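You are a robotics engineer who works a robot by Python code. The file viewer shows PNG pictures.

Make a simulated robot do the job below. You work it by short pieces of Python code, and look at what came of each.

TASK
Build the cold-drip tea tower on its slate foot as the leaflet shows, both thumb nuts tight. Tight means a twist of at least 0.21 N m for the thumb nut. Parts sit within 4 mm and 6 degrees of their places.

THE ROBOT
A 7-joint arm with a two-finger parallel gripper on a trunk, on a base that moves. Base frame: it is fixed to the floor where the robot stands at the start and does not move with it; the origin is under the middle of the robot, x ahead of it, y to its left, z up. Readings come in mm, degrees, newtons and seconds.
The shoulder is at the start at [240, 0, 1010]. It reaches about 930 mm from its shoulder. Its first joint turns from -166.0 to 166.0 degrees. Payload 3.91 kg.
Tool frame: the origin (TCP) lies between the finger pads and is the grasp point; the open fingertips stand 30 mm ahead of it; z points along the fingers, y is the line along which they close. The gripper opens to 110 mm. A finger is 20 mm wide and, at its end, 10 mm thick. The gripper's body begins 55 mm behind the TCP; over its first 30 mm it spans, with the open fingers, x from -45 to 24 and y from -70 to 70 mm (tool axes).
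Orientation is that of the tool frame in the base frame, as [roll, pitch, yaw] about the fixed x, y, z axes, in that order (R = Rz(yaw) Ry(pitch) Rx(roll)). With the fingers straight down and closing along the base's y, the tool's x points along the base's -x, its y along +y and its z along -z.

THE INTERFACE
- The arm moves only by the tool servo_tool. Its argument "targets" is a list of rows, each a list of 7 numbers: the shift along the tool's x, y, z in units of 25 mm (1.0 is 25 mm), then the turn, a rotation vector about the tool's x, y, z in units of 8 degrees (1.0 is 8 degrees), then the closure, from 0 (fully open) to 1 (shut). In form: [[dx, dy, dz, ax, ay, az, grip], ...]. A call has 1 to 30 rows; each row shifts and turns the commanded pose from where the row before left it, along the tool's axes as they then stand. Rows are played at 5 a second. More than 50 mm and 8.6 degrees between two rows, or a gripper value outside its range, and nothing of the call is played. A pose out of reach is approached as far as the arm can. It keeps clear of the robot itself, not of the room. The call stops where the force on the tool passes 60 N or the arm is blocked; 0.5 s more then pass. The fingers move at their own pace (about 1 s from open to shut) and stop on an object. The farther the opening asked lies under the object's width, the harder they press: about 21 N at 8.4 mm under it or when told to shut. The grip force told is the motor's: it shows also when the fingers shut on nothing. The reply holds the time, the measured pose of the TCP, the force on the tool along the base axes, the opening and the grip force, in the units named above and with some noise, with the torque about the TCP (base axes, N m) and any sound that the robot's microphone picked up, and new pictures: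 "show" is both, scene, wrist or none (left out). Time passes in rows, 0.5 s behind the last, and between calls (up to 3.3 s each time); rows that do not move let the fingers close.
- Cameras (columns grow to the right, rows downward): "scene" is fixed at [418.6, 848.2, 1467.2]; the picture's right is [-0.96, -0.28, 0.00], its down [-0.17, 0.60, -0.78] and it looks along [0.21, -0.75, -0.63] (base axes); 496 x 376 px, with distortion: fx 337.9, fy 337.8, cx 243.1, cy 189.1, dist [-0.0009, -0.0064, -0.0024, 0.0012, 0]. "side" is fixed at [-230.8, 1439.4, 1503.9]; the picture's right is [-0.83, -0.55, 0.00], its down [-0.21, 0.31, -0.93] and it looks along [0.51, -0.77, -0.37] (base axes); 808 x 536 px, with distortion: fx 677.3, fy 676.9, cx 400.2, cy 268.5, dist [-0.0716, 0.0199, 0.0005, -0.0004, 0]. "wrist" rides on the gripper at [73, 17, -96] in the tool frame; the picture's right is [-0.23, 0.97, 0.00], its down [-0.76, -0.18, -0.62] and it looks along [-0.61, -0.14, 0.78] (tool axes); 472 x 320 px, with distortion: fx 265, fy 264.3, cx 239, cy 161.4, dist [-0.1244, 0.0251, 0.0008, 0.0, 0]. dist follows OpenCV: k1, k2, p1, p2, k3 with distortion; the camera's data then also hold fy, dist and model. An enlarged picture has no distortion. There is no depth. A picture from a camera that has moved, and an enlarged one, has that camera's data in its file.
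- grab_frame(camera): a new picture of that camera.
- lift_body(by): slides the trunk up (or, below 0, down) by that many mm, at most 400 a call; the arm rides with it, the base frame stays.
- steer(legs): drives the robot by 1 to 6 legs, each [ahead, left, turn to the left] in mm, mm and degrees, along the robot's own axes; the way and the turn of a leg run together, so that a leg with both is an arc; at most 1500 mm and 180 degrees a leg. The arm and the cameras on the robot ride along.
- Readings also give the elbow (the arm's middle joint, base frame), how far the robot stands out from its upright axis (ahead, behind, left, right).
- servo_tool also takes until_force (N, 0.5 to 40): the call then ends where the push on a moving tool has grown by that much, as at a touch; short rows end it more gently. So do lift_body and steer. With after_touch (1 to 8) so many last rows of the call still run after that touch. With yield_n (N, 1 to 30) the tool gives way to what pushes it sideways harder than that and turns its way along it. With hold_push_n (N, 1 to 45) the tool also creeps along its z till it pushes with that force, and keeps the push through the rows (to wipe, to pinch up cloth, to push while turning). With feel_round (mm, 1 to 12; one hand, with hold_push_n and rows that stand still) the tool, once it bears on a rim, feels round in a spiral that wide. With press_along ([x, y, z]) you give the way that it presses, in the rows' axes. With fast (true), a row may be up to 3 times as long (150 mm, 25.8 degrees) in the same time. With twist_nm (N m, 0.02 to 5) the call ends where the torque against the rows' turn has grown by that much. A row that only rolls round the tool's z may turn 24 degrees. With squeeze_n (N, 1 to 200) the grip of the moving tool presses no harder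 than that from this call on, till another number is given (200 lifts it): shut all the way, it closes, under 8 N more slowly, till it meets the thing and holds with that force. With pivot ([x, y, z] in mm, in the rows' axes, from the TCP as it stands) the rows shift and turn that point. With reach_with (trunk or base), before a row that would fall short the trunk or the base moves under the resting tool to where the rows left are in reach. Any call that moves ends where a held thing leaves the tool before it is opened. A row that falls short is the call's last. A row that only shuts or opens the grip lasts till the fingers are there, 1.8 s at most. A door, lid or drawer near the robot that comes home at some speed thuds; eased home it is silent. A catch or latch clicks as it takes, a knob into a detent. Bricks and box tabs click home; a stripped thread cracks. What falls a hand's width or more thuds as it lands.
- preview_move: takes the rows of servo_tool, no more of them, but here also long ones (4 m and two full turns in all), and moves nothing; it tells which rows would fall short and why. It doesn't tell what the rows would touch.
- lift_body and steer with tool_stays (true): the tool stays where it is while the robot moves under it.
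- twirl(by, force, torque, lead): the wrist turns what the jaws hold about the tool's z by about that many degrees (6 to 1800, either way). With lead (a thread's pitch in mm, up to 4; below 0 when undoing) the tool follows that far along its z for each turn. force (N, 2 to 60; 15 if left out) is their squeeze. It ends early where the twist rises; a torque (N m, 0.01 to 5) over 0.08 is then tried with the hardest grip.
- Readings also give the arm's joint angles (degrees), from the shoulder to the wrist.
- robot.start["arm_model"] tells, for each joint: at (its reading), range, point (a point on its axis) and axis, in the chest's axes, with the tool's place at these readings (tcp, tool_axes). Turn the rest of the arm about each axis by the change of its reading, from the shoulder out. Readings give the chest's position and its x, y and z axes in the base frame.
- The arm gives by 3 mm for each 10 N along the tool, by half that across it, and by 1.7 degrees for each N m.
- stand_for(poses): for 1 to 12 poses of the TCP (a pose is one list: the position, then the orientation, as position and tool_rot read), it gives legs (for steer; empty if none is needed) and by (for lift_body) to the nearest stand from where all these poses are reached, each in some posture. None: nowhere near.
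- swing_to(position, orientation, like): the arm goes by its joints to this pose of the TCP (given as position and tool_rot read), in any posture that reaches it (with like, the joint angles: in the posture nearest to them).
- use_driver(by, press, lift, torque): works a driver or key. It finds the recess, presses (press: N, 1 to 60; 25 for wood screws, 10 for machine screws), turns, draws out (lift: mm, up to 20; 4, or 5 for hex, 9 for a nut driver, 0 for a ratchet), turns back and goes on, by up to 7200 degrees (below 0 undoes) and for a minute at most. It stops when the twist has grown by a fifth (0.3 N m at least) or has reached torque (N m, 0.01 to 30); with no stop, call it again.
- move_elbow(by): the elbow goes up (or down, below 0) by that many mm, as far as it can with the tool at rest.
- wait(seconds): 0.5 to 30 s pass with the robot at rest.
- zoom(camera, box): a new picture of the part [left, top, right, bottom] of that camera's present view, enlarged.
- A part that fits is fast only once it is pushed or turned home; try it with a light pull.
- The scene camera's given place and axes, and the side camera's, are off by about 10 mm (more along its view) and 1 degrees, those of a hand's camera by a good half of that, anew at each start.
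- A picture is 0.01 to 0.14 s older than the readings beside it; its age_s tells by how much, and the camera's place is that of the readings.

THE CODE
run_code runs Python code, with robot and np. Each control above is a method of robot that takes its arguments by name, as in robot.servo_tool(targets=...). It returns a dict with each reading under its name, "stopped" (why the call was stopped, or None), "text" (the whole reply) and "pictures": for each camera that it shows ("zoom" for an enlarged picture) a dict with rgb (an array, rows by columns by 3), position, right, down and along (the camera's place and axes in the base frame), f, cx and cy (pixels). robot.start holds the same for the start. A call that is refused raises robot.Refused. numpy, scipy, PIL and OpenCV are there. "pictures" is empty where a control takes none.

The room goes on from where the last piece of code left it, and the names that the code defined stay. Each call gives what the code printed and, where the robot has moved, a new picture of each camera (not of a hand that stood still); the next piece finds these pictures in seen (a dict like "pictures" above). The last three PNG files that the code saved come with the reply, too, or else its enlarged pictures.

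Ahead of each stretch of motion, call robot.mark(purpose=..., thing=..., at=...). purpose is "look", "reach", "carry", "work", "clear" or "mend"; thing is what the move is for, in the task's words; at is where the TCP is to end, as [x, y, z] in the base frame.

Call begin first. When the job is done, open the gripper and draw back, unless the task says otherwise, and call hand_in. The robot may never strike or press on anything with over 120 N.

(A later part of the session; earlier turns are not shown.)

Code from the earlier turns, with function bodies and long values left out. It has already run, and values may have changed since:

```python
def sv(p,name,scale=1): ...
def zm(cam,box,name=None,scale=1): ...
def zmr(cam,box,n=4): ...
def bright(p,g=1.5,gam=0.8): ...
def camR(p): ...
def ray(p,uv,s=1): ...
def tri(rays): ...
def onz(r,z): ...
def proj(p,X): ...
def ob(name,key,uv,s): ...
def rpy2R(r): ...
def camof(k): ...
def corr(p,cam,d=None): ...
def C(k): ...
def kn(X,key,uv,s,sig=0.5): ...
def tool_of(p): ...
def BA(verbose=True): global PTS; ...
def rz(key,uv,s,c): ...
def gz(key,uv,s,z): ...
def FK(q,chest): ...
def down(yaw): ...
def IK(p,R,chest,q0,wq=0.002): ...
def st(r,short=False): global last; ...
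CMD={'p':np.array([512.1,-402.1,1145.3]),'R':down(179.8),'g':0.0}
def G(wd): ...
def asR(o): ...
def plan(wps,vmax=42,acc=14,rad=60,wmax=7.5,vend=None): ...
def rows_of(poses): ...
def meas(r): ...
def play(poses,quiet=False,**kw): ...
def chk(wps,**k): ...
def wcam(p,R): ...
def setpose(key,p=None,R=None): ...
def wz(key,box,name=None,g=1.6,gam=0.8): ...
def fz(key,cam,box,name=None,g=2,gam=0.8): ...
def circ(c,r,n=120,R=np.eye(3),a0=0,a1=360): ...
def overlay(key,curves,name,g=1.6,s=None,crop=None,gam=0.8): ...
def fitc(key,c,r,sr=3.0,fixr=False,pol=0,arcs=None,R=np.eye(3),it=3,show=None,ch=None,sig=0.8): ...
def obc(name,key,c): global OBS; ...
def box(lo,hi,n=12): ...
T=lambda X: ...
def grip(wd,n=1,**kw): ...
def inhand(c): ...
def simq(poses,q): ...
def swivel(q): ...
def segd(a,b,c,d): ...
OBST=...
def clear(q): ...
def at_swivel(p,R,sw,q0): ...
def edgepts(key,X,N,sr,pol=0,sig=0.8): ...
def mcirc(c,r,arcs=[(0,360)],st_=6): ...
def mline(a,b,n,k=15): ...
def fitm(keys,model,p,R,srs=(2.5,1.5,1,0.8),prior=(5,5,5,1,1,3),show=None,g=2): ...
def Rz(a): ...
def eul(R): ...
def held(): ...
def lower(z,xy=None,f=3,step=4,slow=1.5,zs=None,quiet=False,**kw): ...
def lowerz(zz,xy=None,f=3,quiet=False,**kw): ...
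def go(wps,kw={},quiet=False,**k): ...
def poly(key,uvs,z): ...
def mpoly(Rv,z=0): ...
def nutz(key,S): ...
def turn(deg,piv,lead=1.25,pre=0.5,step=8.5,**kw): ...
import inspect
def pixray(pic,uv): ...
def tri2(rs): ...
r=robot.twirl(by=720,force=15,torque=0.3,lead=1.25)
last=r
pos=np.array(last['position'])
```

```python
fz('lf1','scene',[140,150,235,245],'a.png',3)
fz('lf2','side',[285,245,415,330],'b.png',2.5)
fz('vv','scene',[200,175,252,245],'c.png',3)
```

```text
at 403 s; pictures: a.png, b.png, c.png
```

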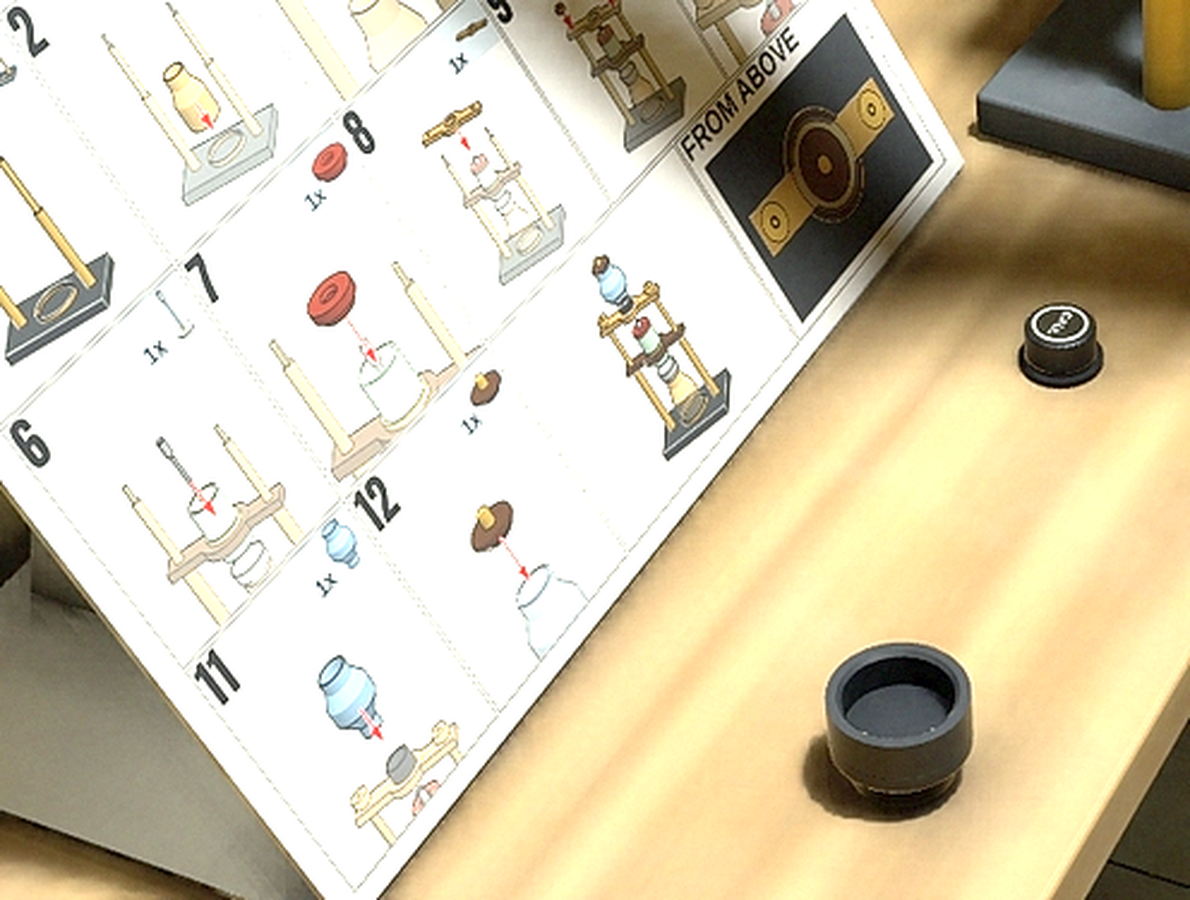

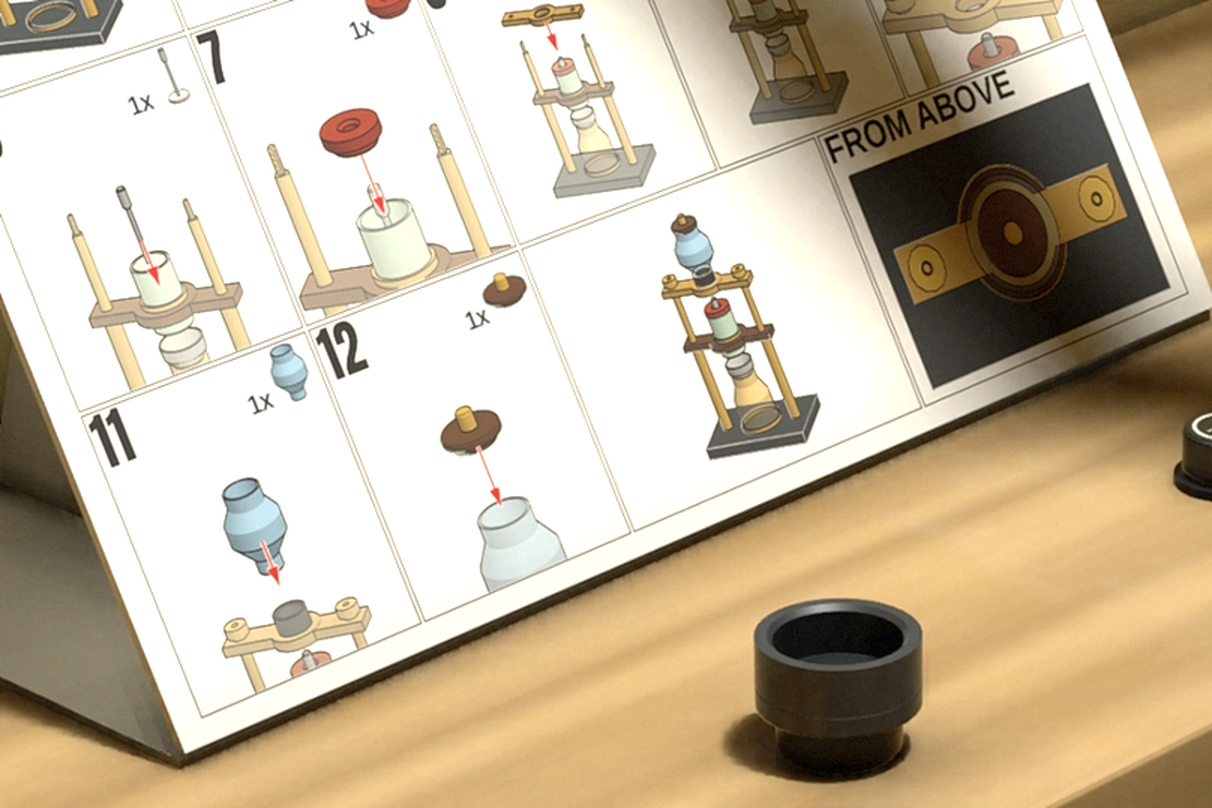

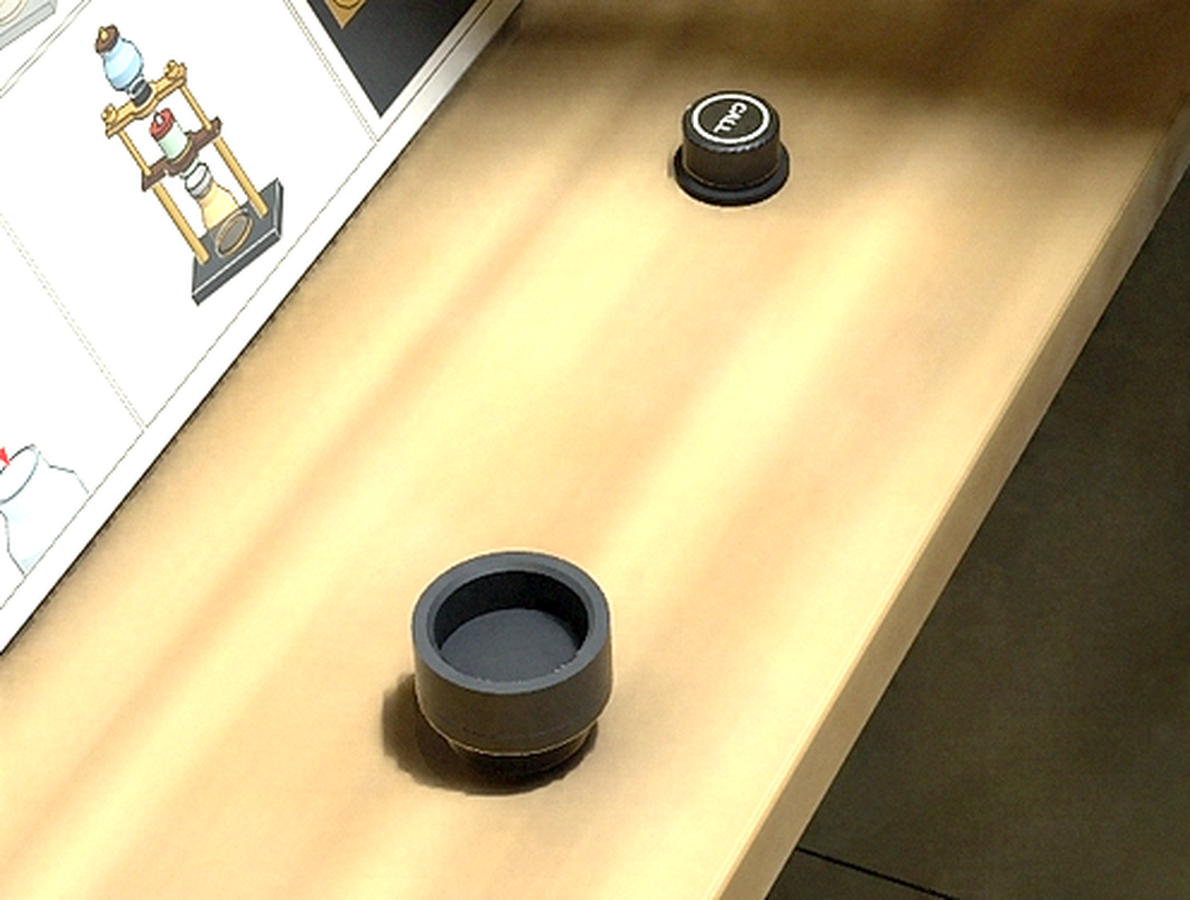

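```python
OBST.append((np.array([678.5,-114.7,1020.]),np.array([642.2,-307.2,1020.]),22))
robot.mark(purpose='reach',thing='valve',at=[669,213.6,830])
wps=[([645.1,-287.4,1092],None,46),([700,-170,1100],None,60),([705,-20,1075],None,66),([680,170,930],None,66),([669,213.6,870],None,66),([669,213.6,828],230,66)]
P=plan(wps)
print(len(P))
for a in P: print(np.round(a[0],0),end=' ')
pv=robot.preview_move(targets=rows_of(P))
print(pv['text'])
```

```text
20
[ 645. -287. 1061.] [ 649. -280. 1079.] [ 661. -254. 1093.] [ 678. -218. 1097.] [ 691. -180. 1097.] [ 699. -141. 1094.] [ 702. -102. 1089.] [ 703.  -62. 1081.] [ 703.  -24. 1069.] [ 701.   11. 1050.] [ 697.   43. 1027.] [ 693.   75. 1003.] [688. 106. 979.] [684. 138. 954.] [680. 167. 928.] [674. 193. 898.] [671. 207. 870.] [669. 213. 848.] [669. 214. 833.] [669. 214. 828.] every row is in reach
at 403 s; pictures: scene, wrist, side
```

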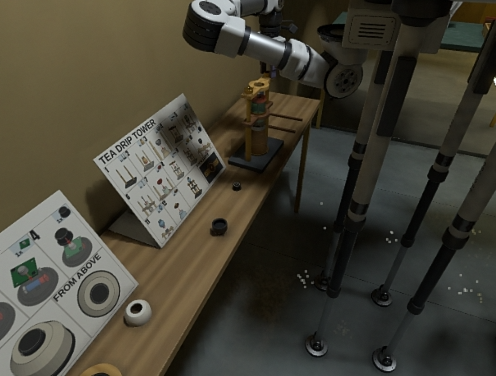

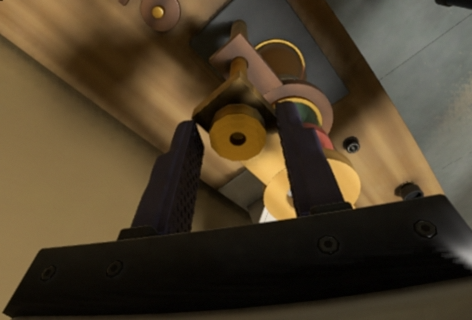

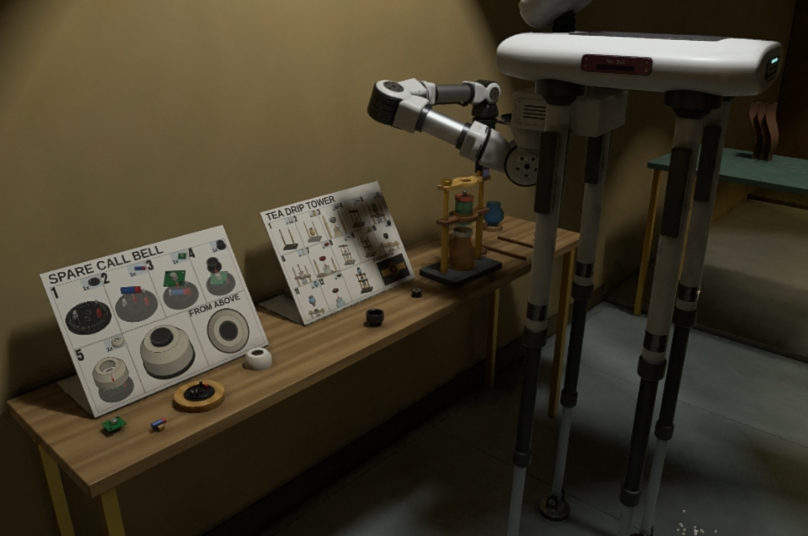

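```python
r=go(wps)
c=np.array([669,213.6,772.3])
wz('vw1',[170,40,290,150],'a.png',2.5)
print(fitc('vw1',c,22.3,3)); 
fz('n2s5','side',[428,150,502,200],'b.png')
```

```text
time_s: 407.6
position: [668.9, 213.3, 827.7]
tool_rot: [-179.8, -0.4, -129.7]
ft_force: [0.0, 0.2, 0.1]
wrist_torque: [-0.03, -0.06, -0.03]
gripper_width: 65.4
grasp_force: 0.1
joint angles: [-111.7, 81.0, 103.1, 126.2, 104.7, 84.8, 113.4]
elbow: [315.5, 281.7, 1074.2]
joints allow a turn about the tool's z of: [60.0, -300.0]
trunk travel left (down, up): [-652.0, 31.0]
robot x, y, heading: [171.2, -59.3, 0.1]
stands out: [553.0, 340.0, 409.0, 340.0]
chest position: [313.5, -59.7, 1137.7]
chest axes: [[1.0, -0.0015, 0.0], [0.0015, 1.0, 0.0], [0.0, 0.0, 1.0]]
  err [-0.1 -0.3 -0.3] [-0.44  0.1   0.3 ]
vw1 reading-cmd [-1.1  2.5  0.4]
(array([669.35, 214.75, 772.3 ]), np.float64(22.54), 0.03, 115)
at 408 s; pictures: scene, wrist, side, a.png, b.png
```

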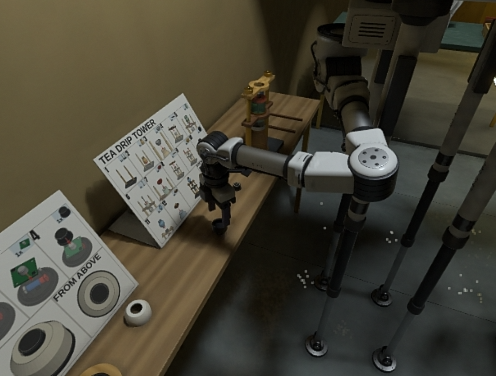

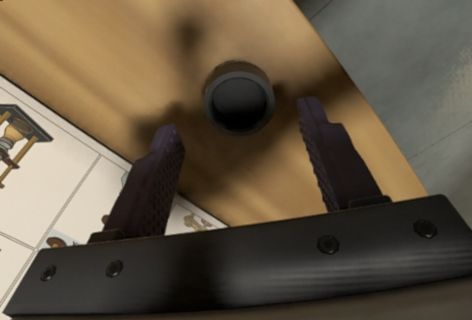

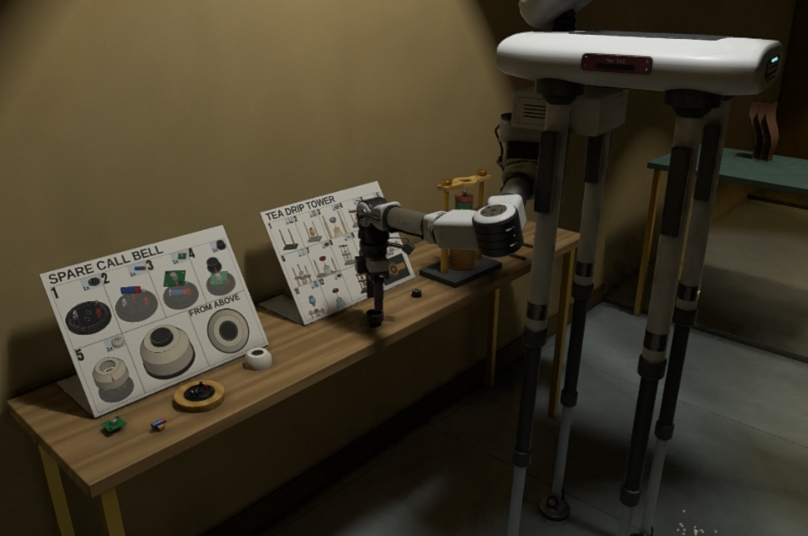

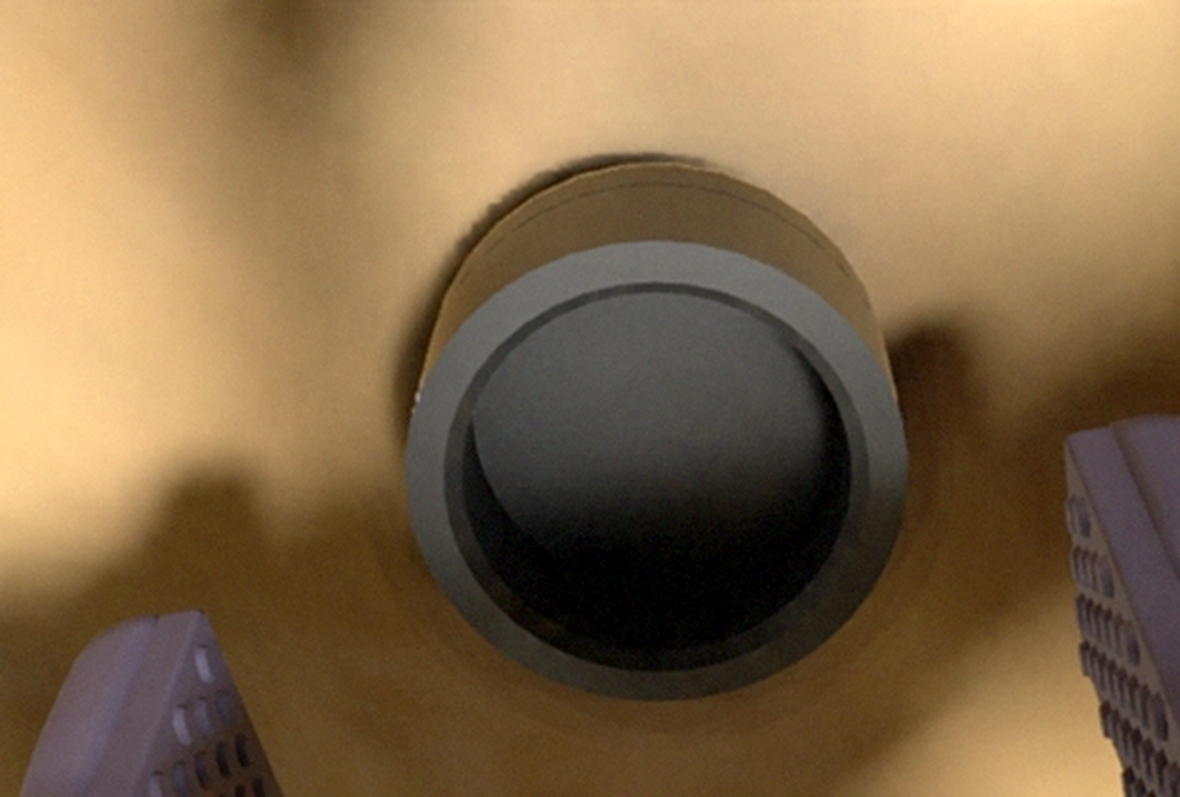

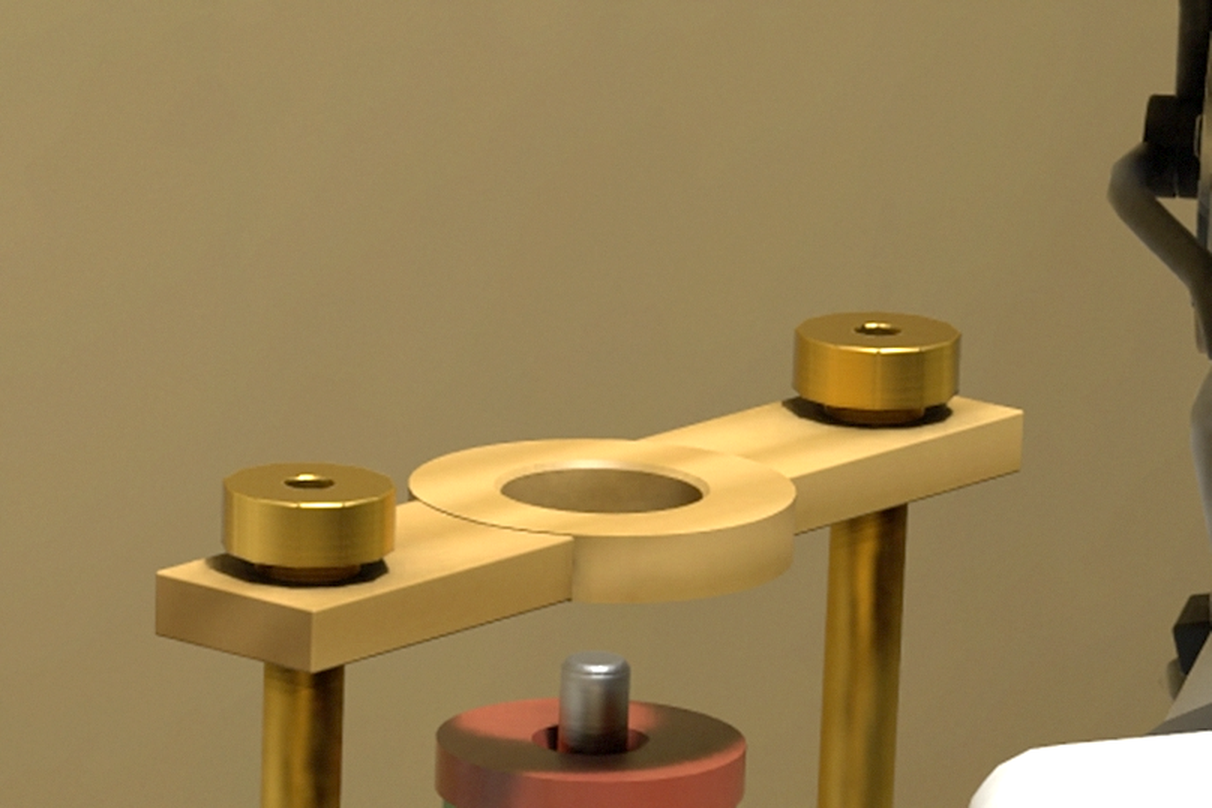

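```python
def avgpose(n=25):
    ps=[];Rs=[]
    for i in range(n):
        g=robot.grab_frame(camera='wrist')
        pic=g['pictures']['wrist']
        Rc=np.array([pic['right'],pic['down'],pic['along']]).T
        ps.append(pic['position']);Rs.append(Rc)
    return np.array(ps),np.array(Rs),g
ps,Rs,g=avgpose(3)
print([k for k in g]); print(g['text'][:300]); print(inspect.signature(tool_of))
print(ps)
```

```text
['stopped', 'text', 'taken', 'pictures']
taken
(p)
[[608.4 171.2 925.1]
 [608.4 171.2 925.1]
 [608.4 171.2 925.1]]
at 408 s; pictures: none, as the robot has not moved
```

```python
print(tool_of(g['pictures']['wrist']))
f=fitc('vw1',np.array([669,214.5,772.3]),22.4,3); print(f, inhand(f[0]))
tgt=np.array([f[0][0]-0.1,f[0][1]-0.2,785.5])
robot.mark(purpose='reach',thing='valve',at=list(np.round(tgt,1)))
r=go([(tgt,None,60)],vmax=110)
wz('vw2',[170,75,310,205],'a.png',2.5)
f=fitc('vw2',np.array([tgt[0],tgt[1],772.3]),22.4,2); print(f, inhand(f[0]))
fz('vs','side',[352,292,400,334],'b.png')
```

```text
(array([667.89, 216.07, 828.41]), array([[-0.64, -0.77,  0.  ],
       [-0.77,  0.64, -0.01],
       [ 0.01, -0.  , -1.  ]]))
(array([669.35, 214.75, 772.3 ]), np.float64(22.54), 0.03, 115) [-1.11  0.47 55.7 ]
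time_s: 408.9
position: [668.3, 212.7, 786.1]
tool_rot: [179.9, -0.1, -129.8]
ft_force: [-0.2, 0.1, 0.2]
wrist_torque: [0.02, -0.01, 0.01]
gripper_width: 60.5
grasp_force: 0.0
joint angles: [-111.3, 78.2, 108.2, 123.7, 109.9, 81.9, 114.0]
elbow: [318.7, 275.1, 1054.0]
joints allow a turn about the tool's z of: [60.0, -300.0]
trunk travel left (down, up): [-652.0, 31.0]
robot x, y, heading: [171.2, -59.3, 0.1]
stands out: [553.0, 340.0, 407.0, 340.0]
chest position: [313.4, -59.7, 1137.6]
chest axes: [[1.0, -0.0015, 0.0], [0.0015, 1.0, 0.0], [0.0, 0.0, 1.0]]
  err [-1.  -1.9  0.6] [-0.01  0.14  0.2 ]
vw2 reading-cmd [-0.5  1.1 -0.2]
(array([669.8, 214.7, 772.3]), np.float64(22.47), 0.04, 115) [-0.47 -0.32 13.2 ]
at 409 s; pictures: scene, wrist, side, a.png, b.png
```

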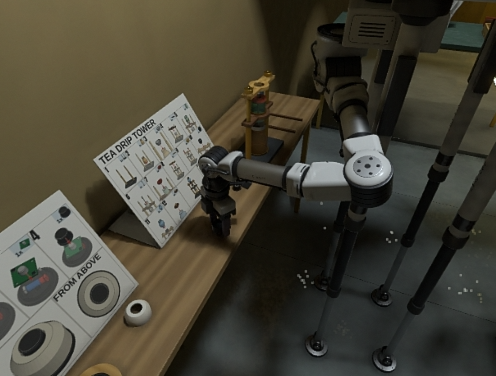

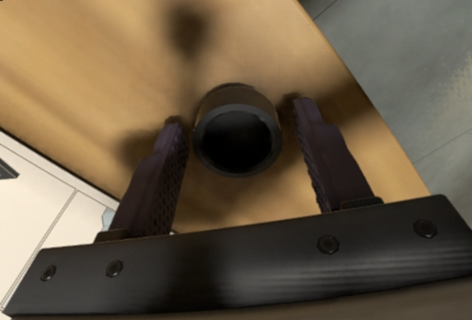

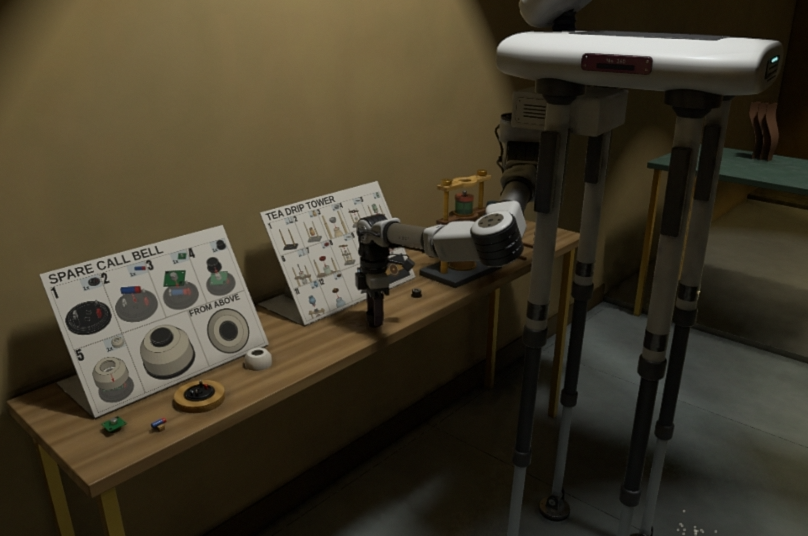

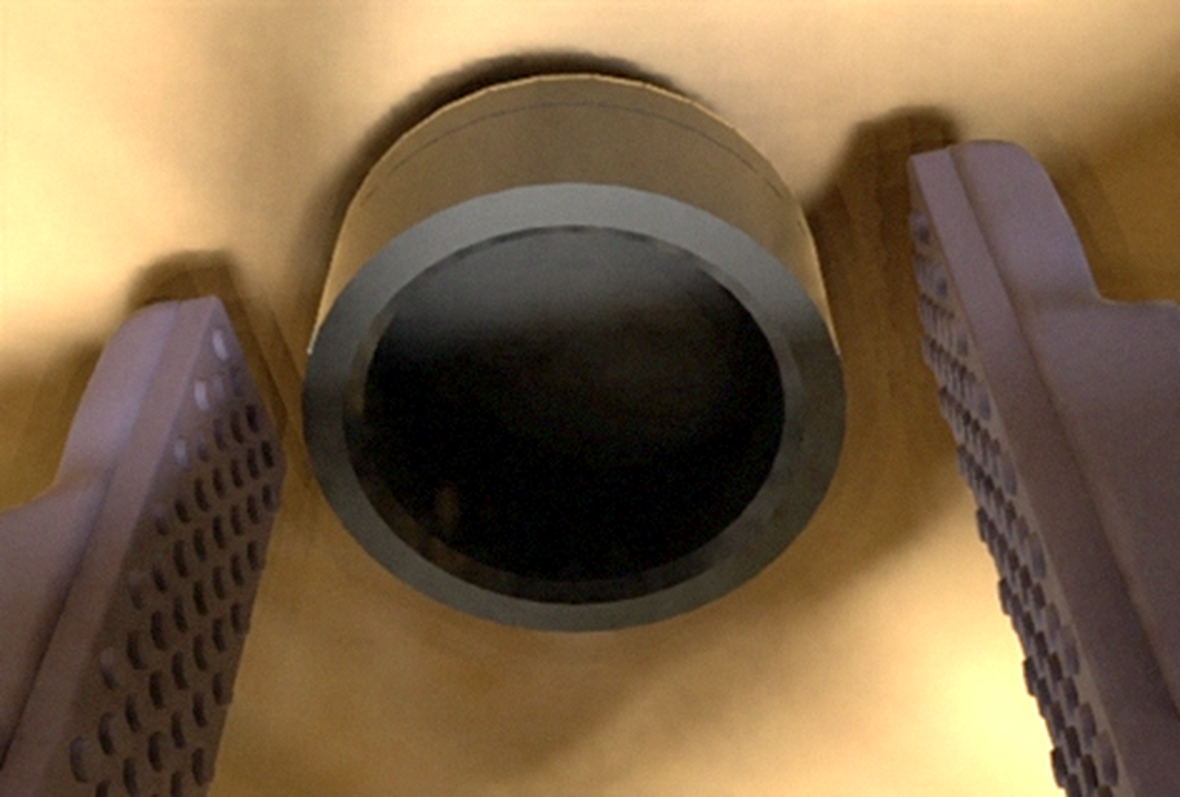

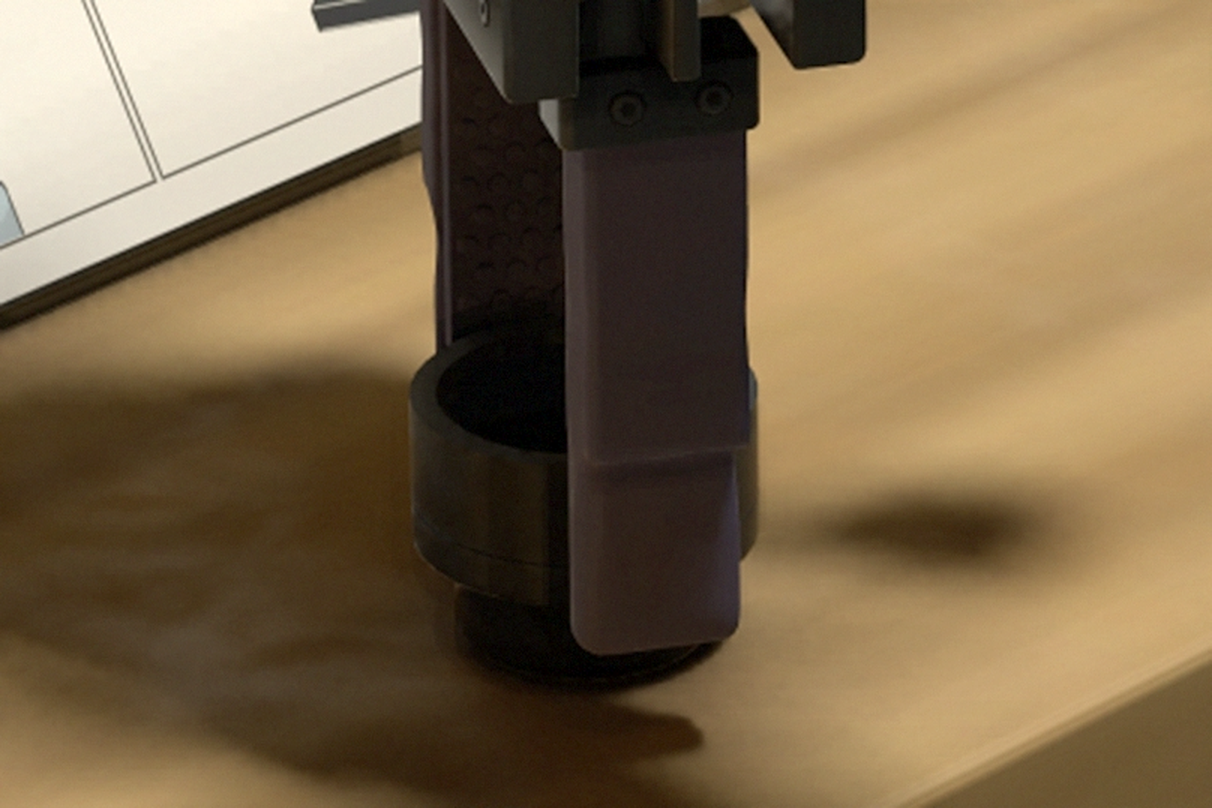

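```python
r=grip(33)
wz('vw3',[170,75,310,205],'a.png',2.5)
f=fitc('vw3',np.array([tgt[0],tgt[1],772.3]),22.4,2); print(f, inhand(f[0]))
f2=fitc('vw3',f[0],18.5,1.0); print(f2, inhand(f2[0]))
VH=inhand(f[0])
```

```text
[668.3, 212.7, 786.1] [179.9, -0.1, -129.8] F [-0.1, 0.5, 0.6] T [-0.02, 0.01, -0.02] w 43.8 21.3 stopped: None
  err [-1.  -1.9  0.6] [-0.01  0.14  0.2 ]
vw3 reading-cmd [-0.5  1.1 -0.2]
(array([669.72, 214.73, 772.3 ]), np.float64(22.5), 0.03, 110) [-0.44 -0.24 13.2 ]
(array([669.71, 214.74, 772.3 ]), np.float64(19.07), 0.03, 94) [-0.44 -0.23 13.2 ]
at 410 s; pictures: scene, wrist, side, a.png
```

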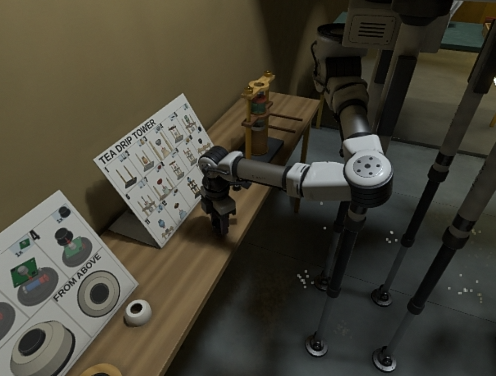

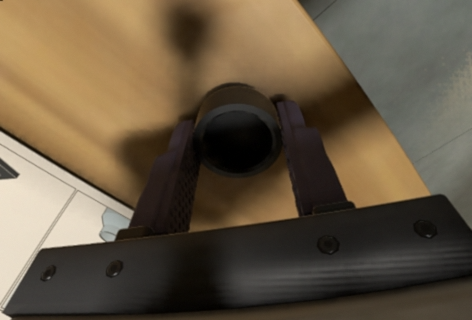

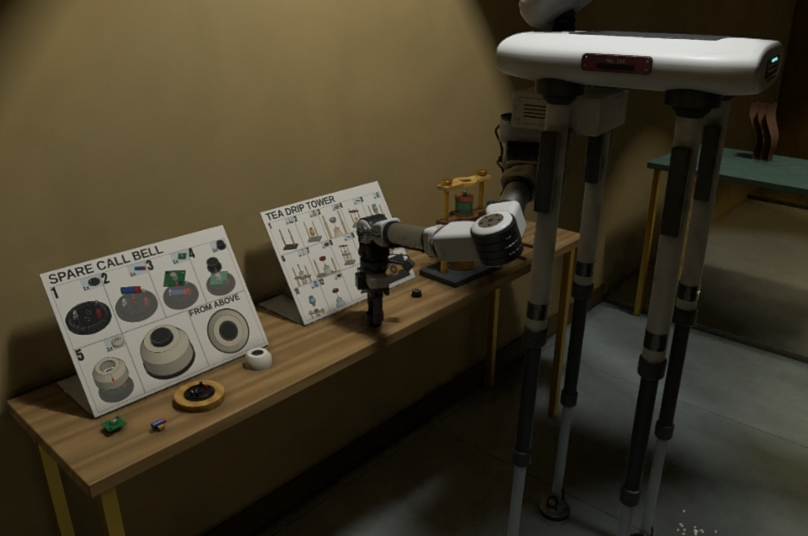

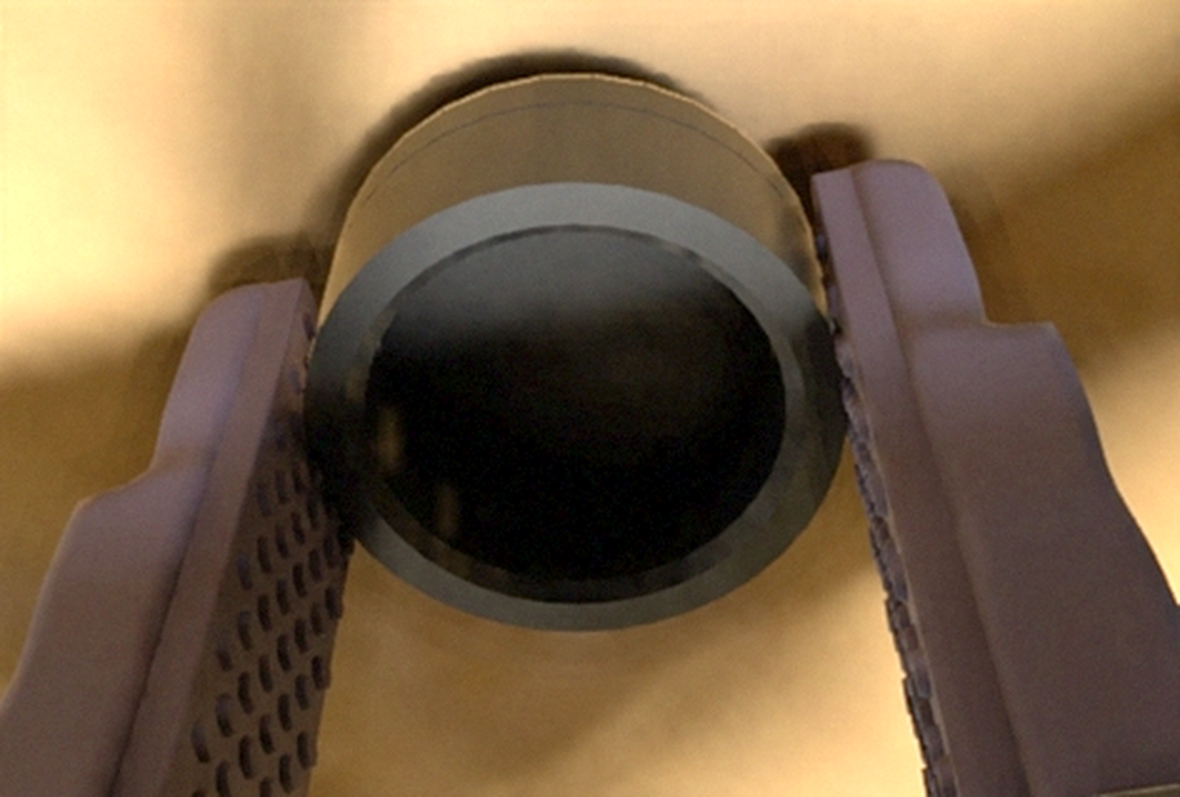

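```python
q=np.array(last['joint angles'] if 'joint angles' in last else last['joint_angles'])
print(swivel(q))
hov=np.array([659.7,-211.4,1075])
wps=[([669.3,214.5,840],None,None),([690,130,960],None,None),([705,-20,1085],None,None),([700,-130,1112],None,None),([661,-208,1108],None,None),(hov,None,None)]
P=plan(wps)
for a in P: print(np.round(a[0],0),end=' ')
pv=robot.preview_move(targets=rows_of(P))
print(pv['text'])
for sw in (-20,-10,0,10):
    qq=at_swivel(hov,CMD['R'],sw,np.array([-27,109,75,134,66,87,21.])); print(sw,np.round(qq),clear(qq))
```

```text
-2.1
[669. 215. 793.] [670. 213. 813.] [672. 204. 844.] [676. 187. 879.] [682. 164. 912.] [687. 140. 943.] [691. 113. 972.] [695.  83. 999.] [ 698.   53. 1024.] [ 701.   22. 1050.] [ 703.  -11. 1072.] [ 703.  -47. 1090.] [ 702.  -85. 1101.] [ 696. -124. 1108.] [ 684. -161. 1110.] [ 670. -189. 1106.] [ 662. -206. 1093.] [ 660. -211. 1080.] [ 660. -211. 1075.] every row is in reach
-20 [-31.  82.  58. 139.  70. 116.  20.] 116
-10 [-35.  91.  62. 139.  68. 108.  23.] 145
0 [-40.  99.  65. 139.  65.  99.  27.] 169
10 [-43. 108.  68. 139.  62.  91.  31.] 188
at 410 s; pictures: scene, wrist, side
```

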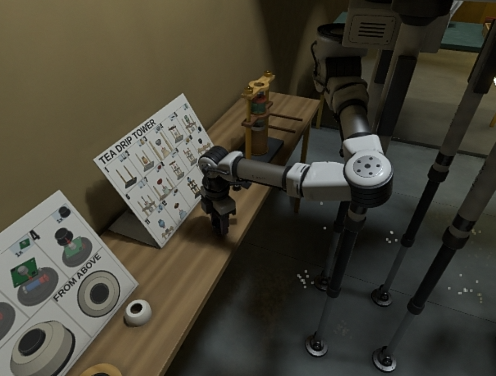

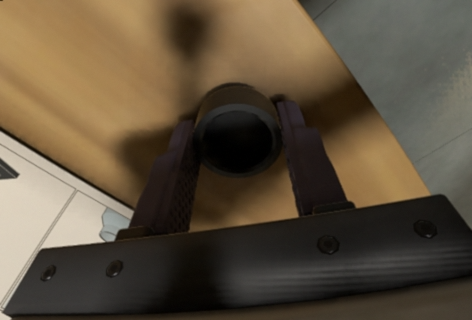

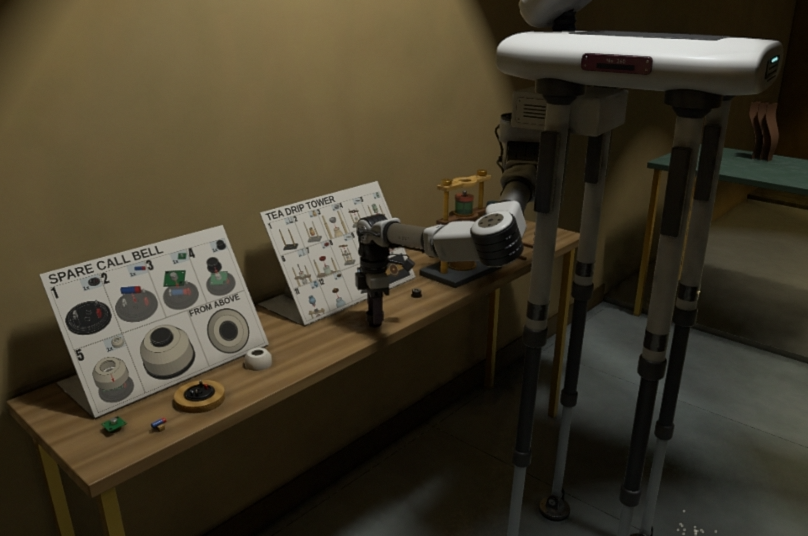

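```python
robot.mark(purpose='carry',thing='valve',at=[659.8,-211.3,1053])
r=go(wps)
wz('vw4',[150,40,330,200],'a.png',1.6)
fz('vs4','side',[440,150,490,195],'b.png')
fz('vc4','scene',[240,58,283,98],'c.png',3)
```

```text
time_s: 414.0
position: [660.8, -212.6, 1075.5]
tool_rot: [179.9, -0.1, -129.8]
ft_force: [-0.2, 0.1, -1.8]
wrist_torque: [-0.01, 0.0, 0.03]
gripper_width: 43.8
grasp_force: 21.2
joint angles: [-43.6, 107.8, 67.9, 138.3, 61.9, 90.5, 31.2]
elbow: [683.2, 149.6, 1259.1]
joints allow a turn about the tool's z of: [150.0, -210.0]
trunk travel left (down, up): [-652.0, 31.0]
robot x, y, heading: [171.2, -59.3, 0.1]
stands out: [582.0, 340.0, 340.0, 340.0]
chest position: [314.1, -59.5, 1137.2]
chest axes: [[1.0, -0.0015, -0.0002], [0.0015, 1.0, 0.0], [0.0002, 0.0, 1.0]]
  err [ 1.1 -1.2  0.5] [-0.01  0.14  0.2 ]
vw4 reading-cmd [0.7 1.2 0.6]
at 414 s; pictures: scene, wrist, side, a.png, b.png, c.png
```

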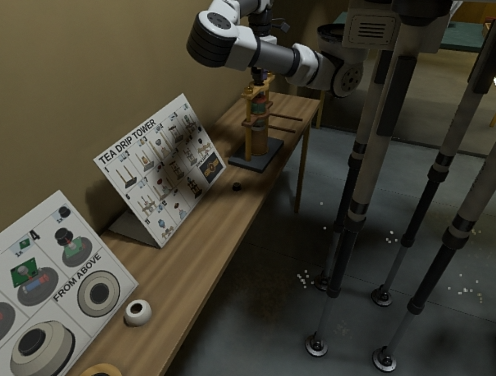

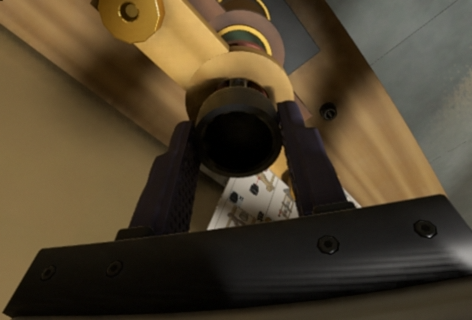

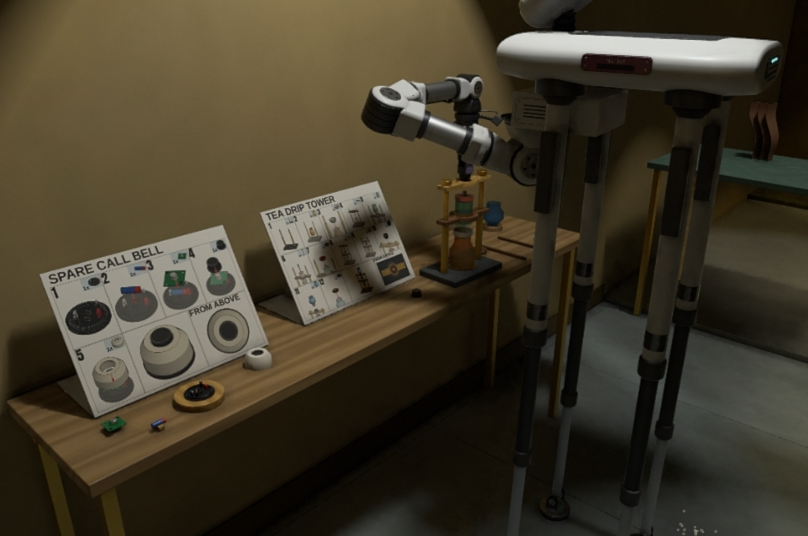

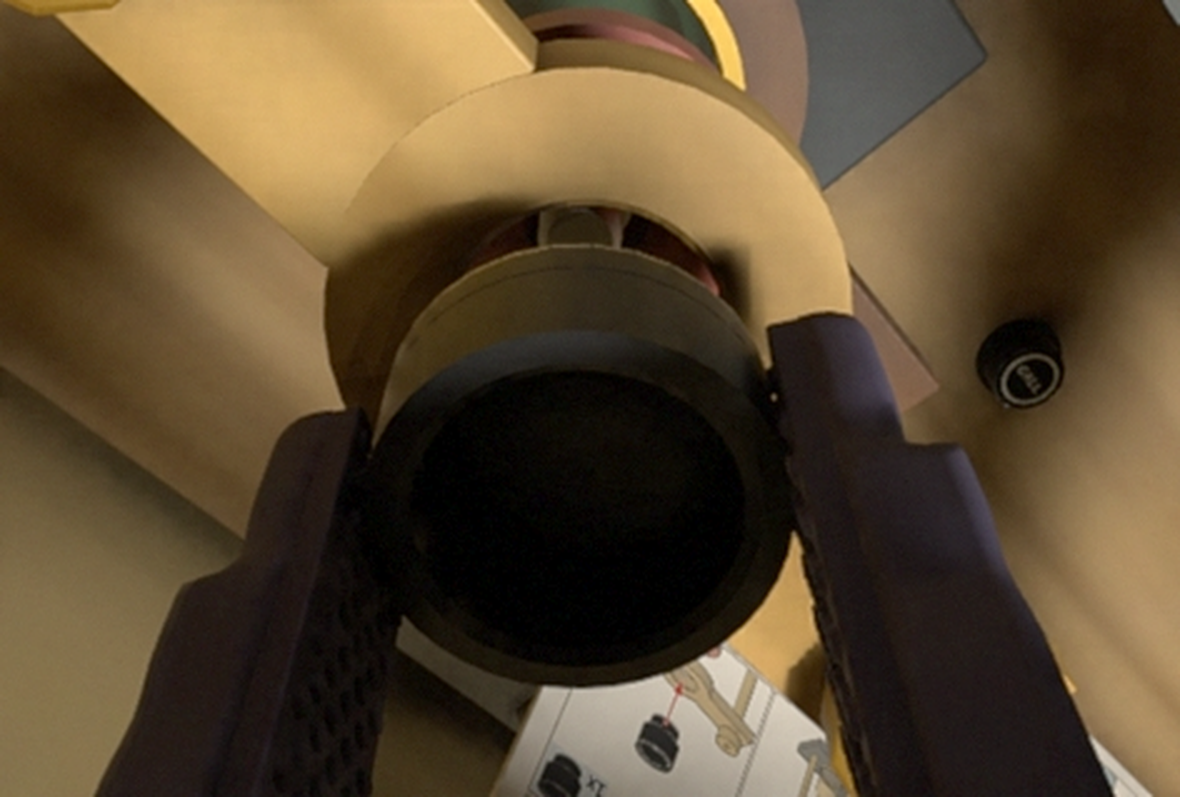

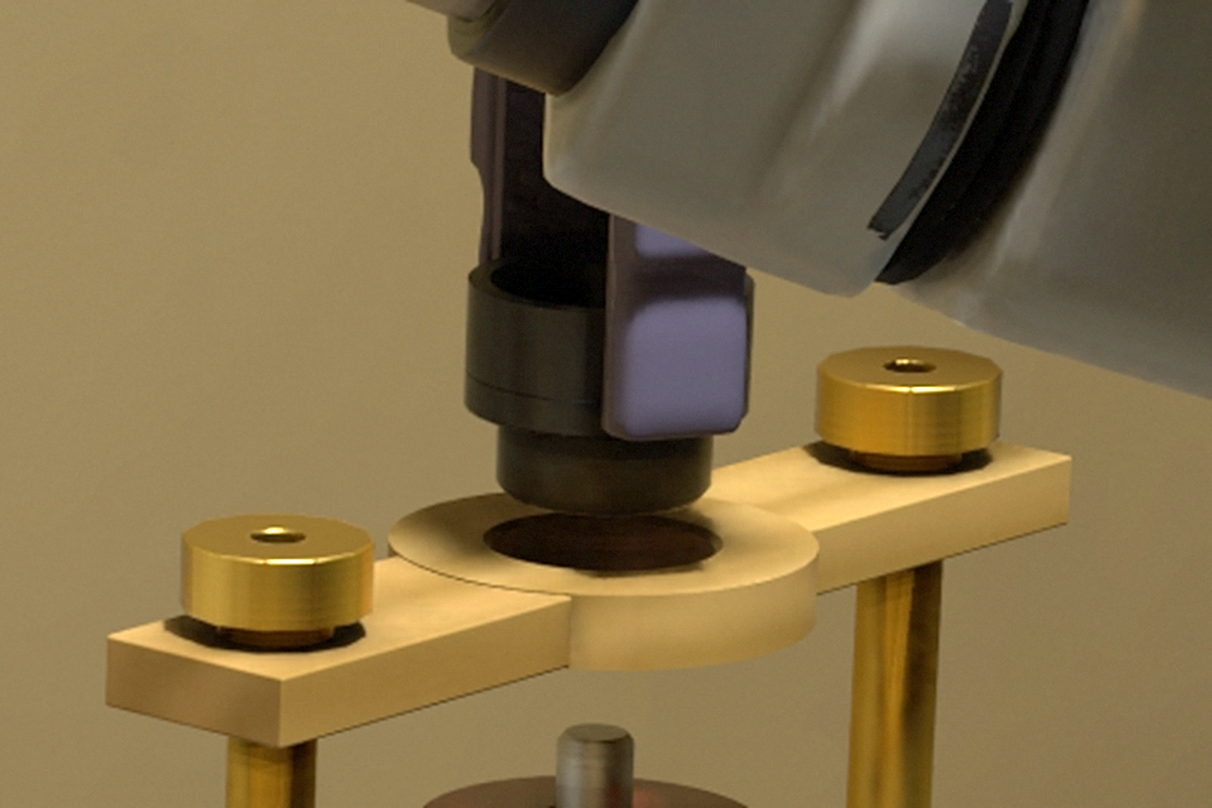

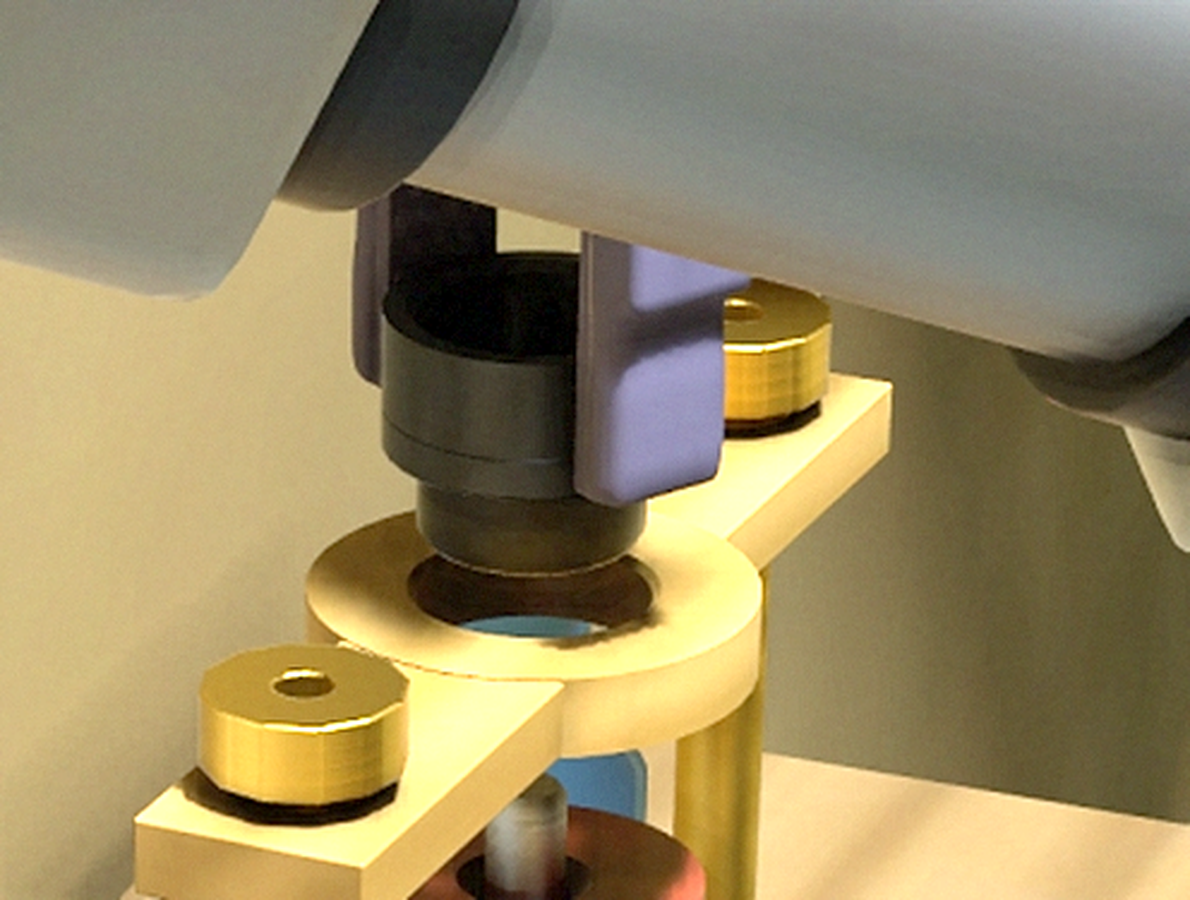

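```python
c=np.array([659.9,-211.2,1019.8])
f=fitc('vw4',c,34,2.0,arcs=[(170,330)],show='a.png'); print(f, inhand(f[0]))
f=fitc('vw4',c,34,2.0,fixr=True); print(f, inhand(f[0]))
fv=fitc('vw4',T(VH),22.5,1.5); print(fv, inhand(fv[0]))
a=c[:2]
print('side plug',rz('vs4',(497,470),1.5,a),rz('vs4',(711,474),1.5,a))
print('side ring',rz('vs4',(387,545),1.5,a),rz('vs4',(819,550),1.5,a))
print('scene plug',rz('vc4',(417,520),2.4,a),rz('vc4',(646,522),2.4,a))
print('scene ring',rz('vc4',(305,590),2.4,a),rz('vc4',(762,592),2.4,a))
```

```text
(array([ 659.46, -210.45, 1019.8 ]), np.float64(33.84), 0.04, 51) [-0.57  0.79 55.2 ]
(array([ 659.58, -210.2 , 1019.8 ]), 34, 0.09, 82) [-0.84  0.86 55.2 ]
(array([ 660.18, -211.3 , 1061.8 ]), np.float64(22.46), 0.06, 104) [-0.39 -0.3  13.2 ]
side plug (6.7, 1023.7) (40.4, 1024.5)
side ring (-10.2, 1011.0) (58.0, 1013.0)
scene plug (-20.5, 1040.4) (12.7, 1041.1)
scene ring (-36.6, 1029.7) (30.1, 1031.5)
at 414 s; pictures: a.png
```

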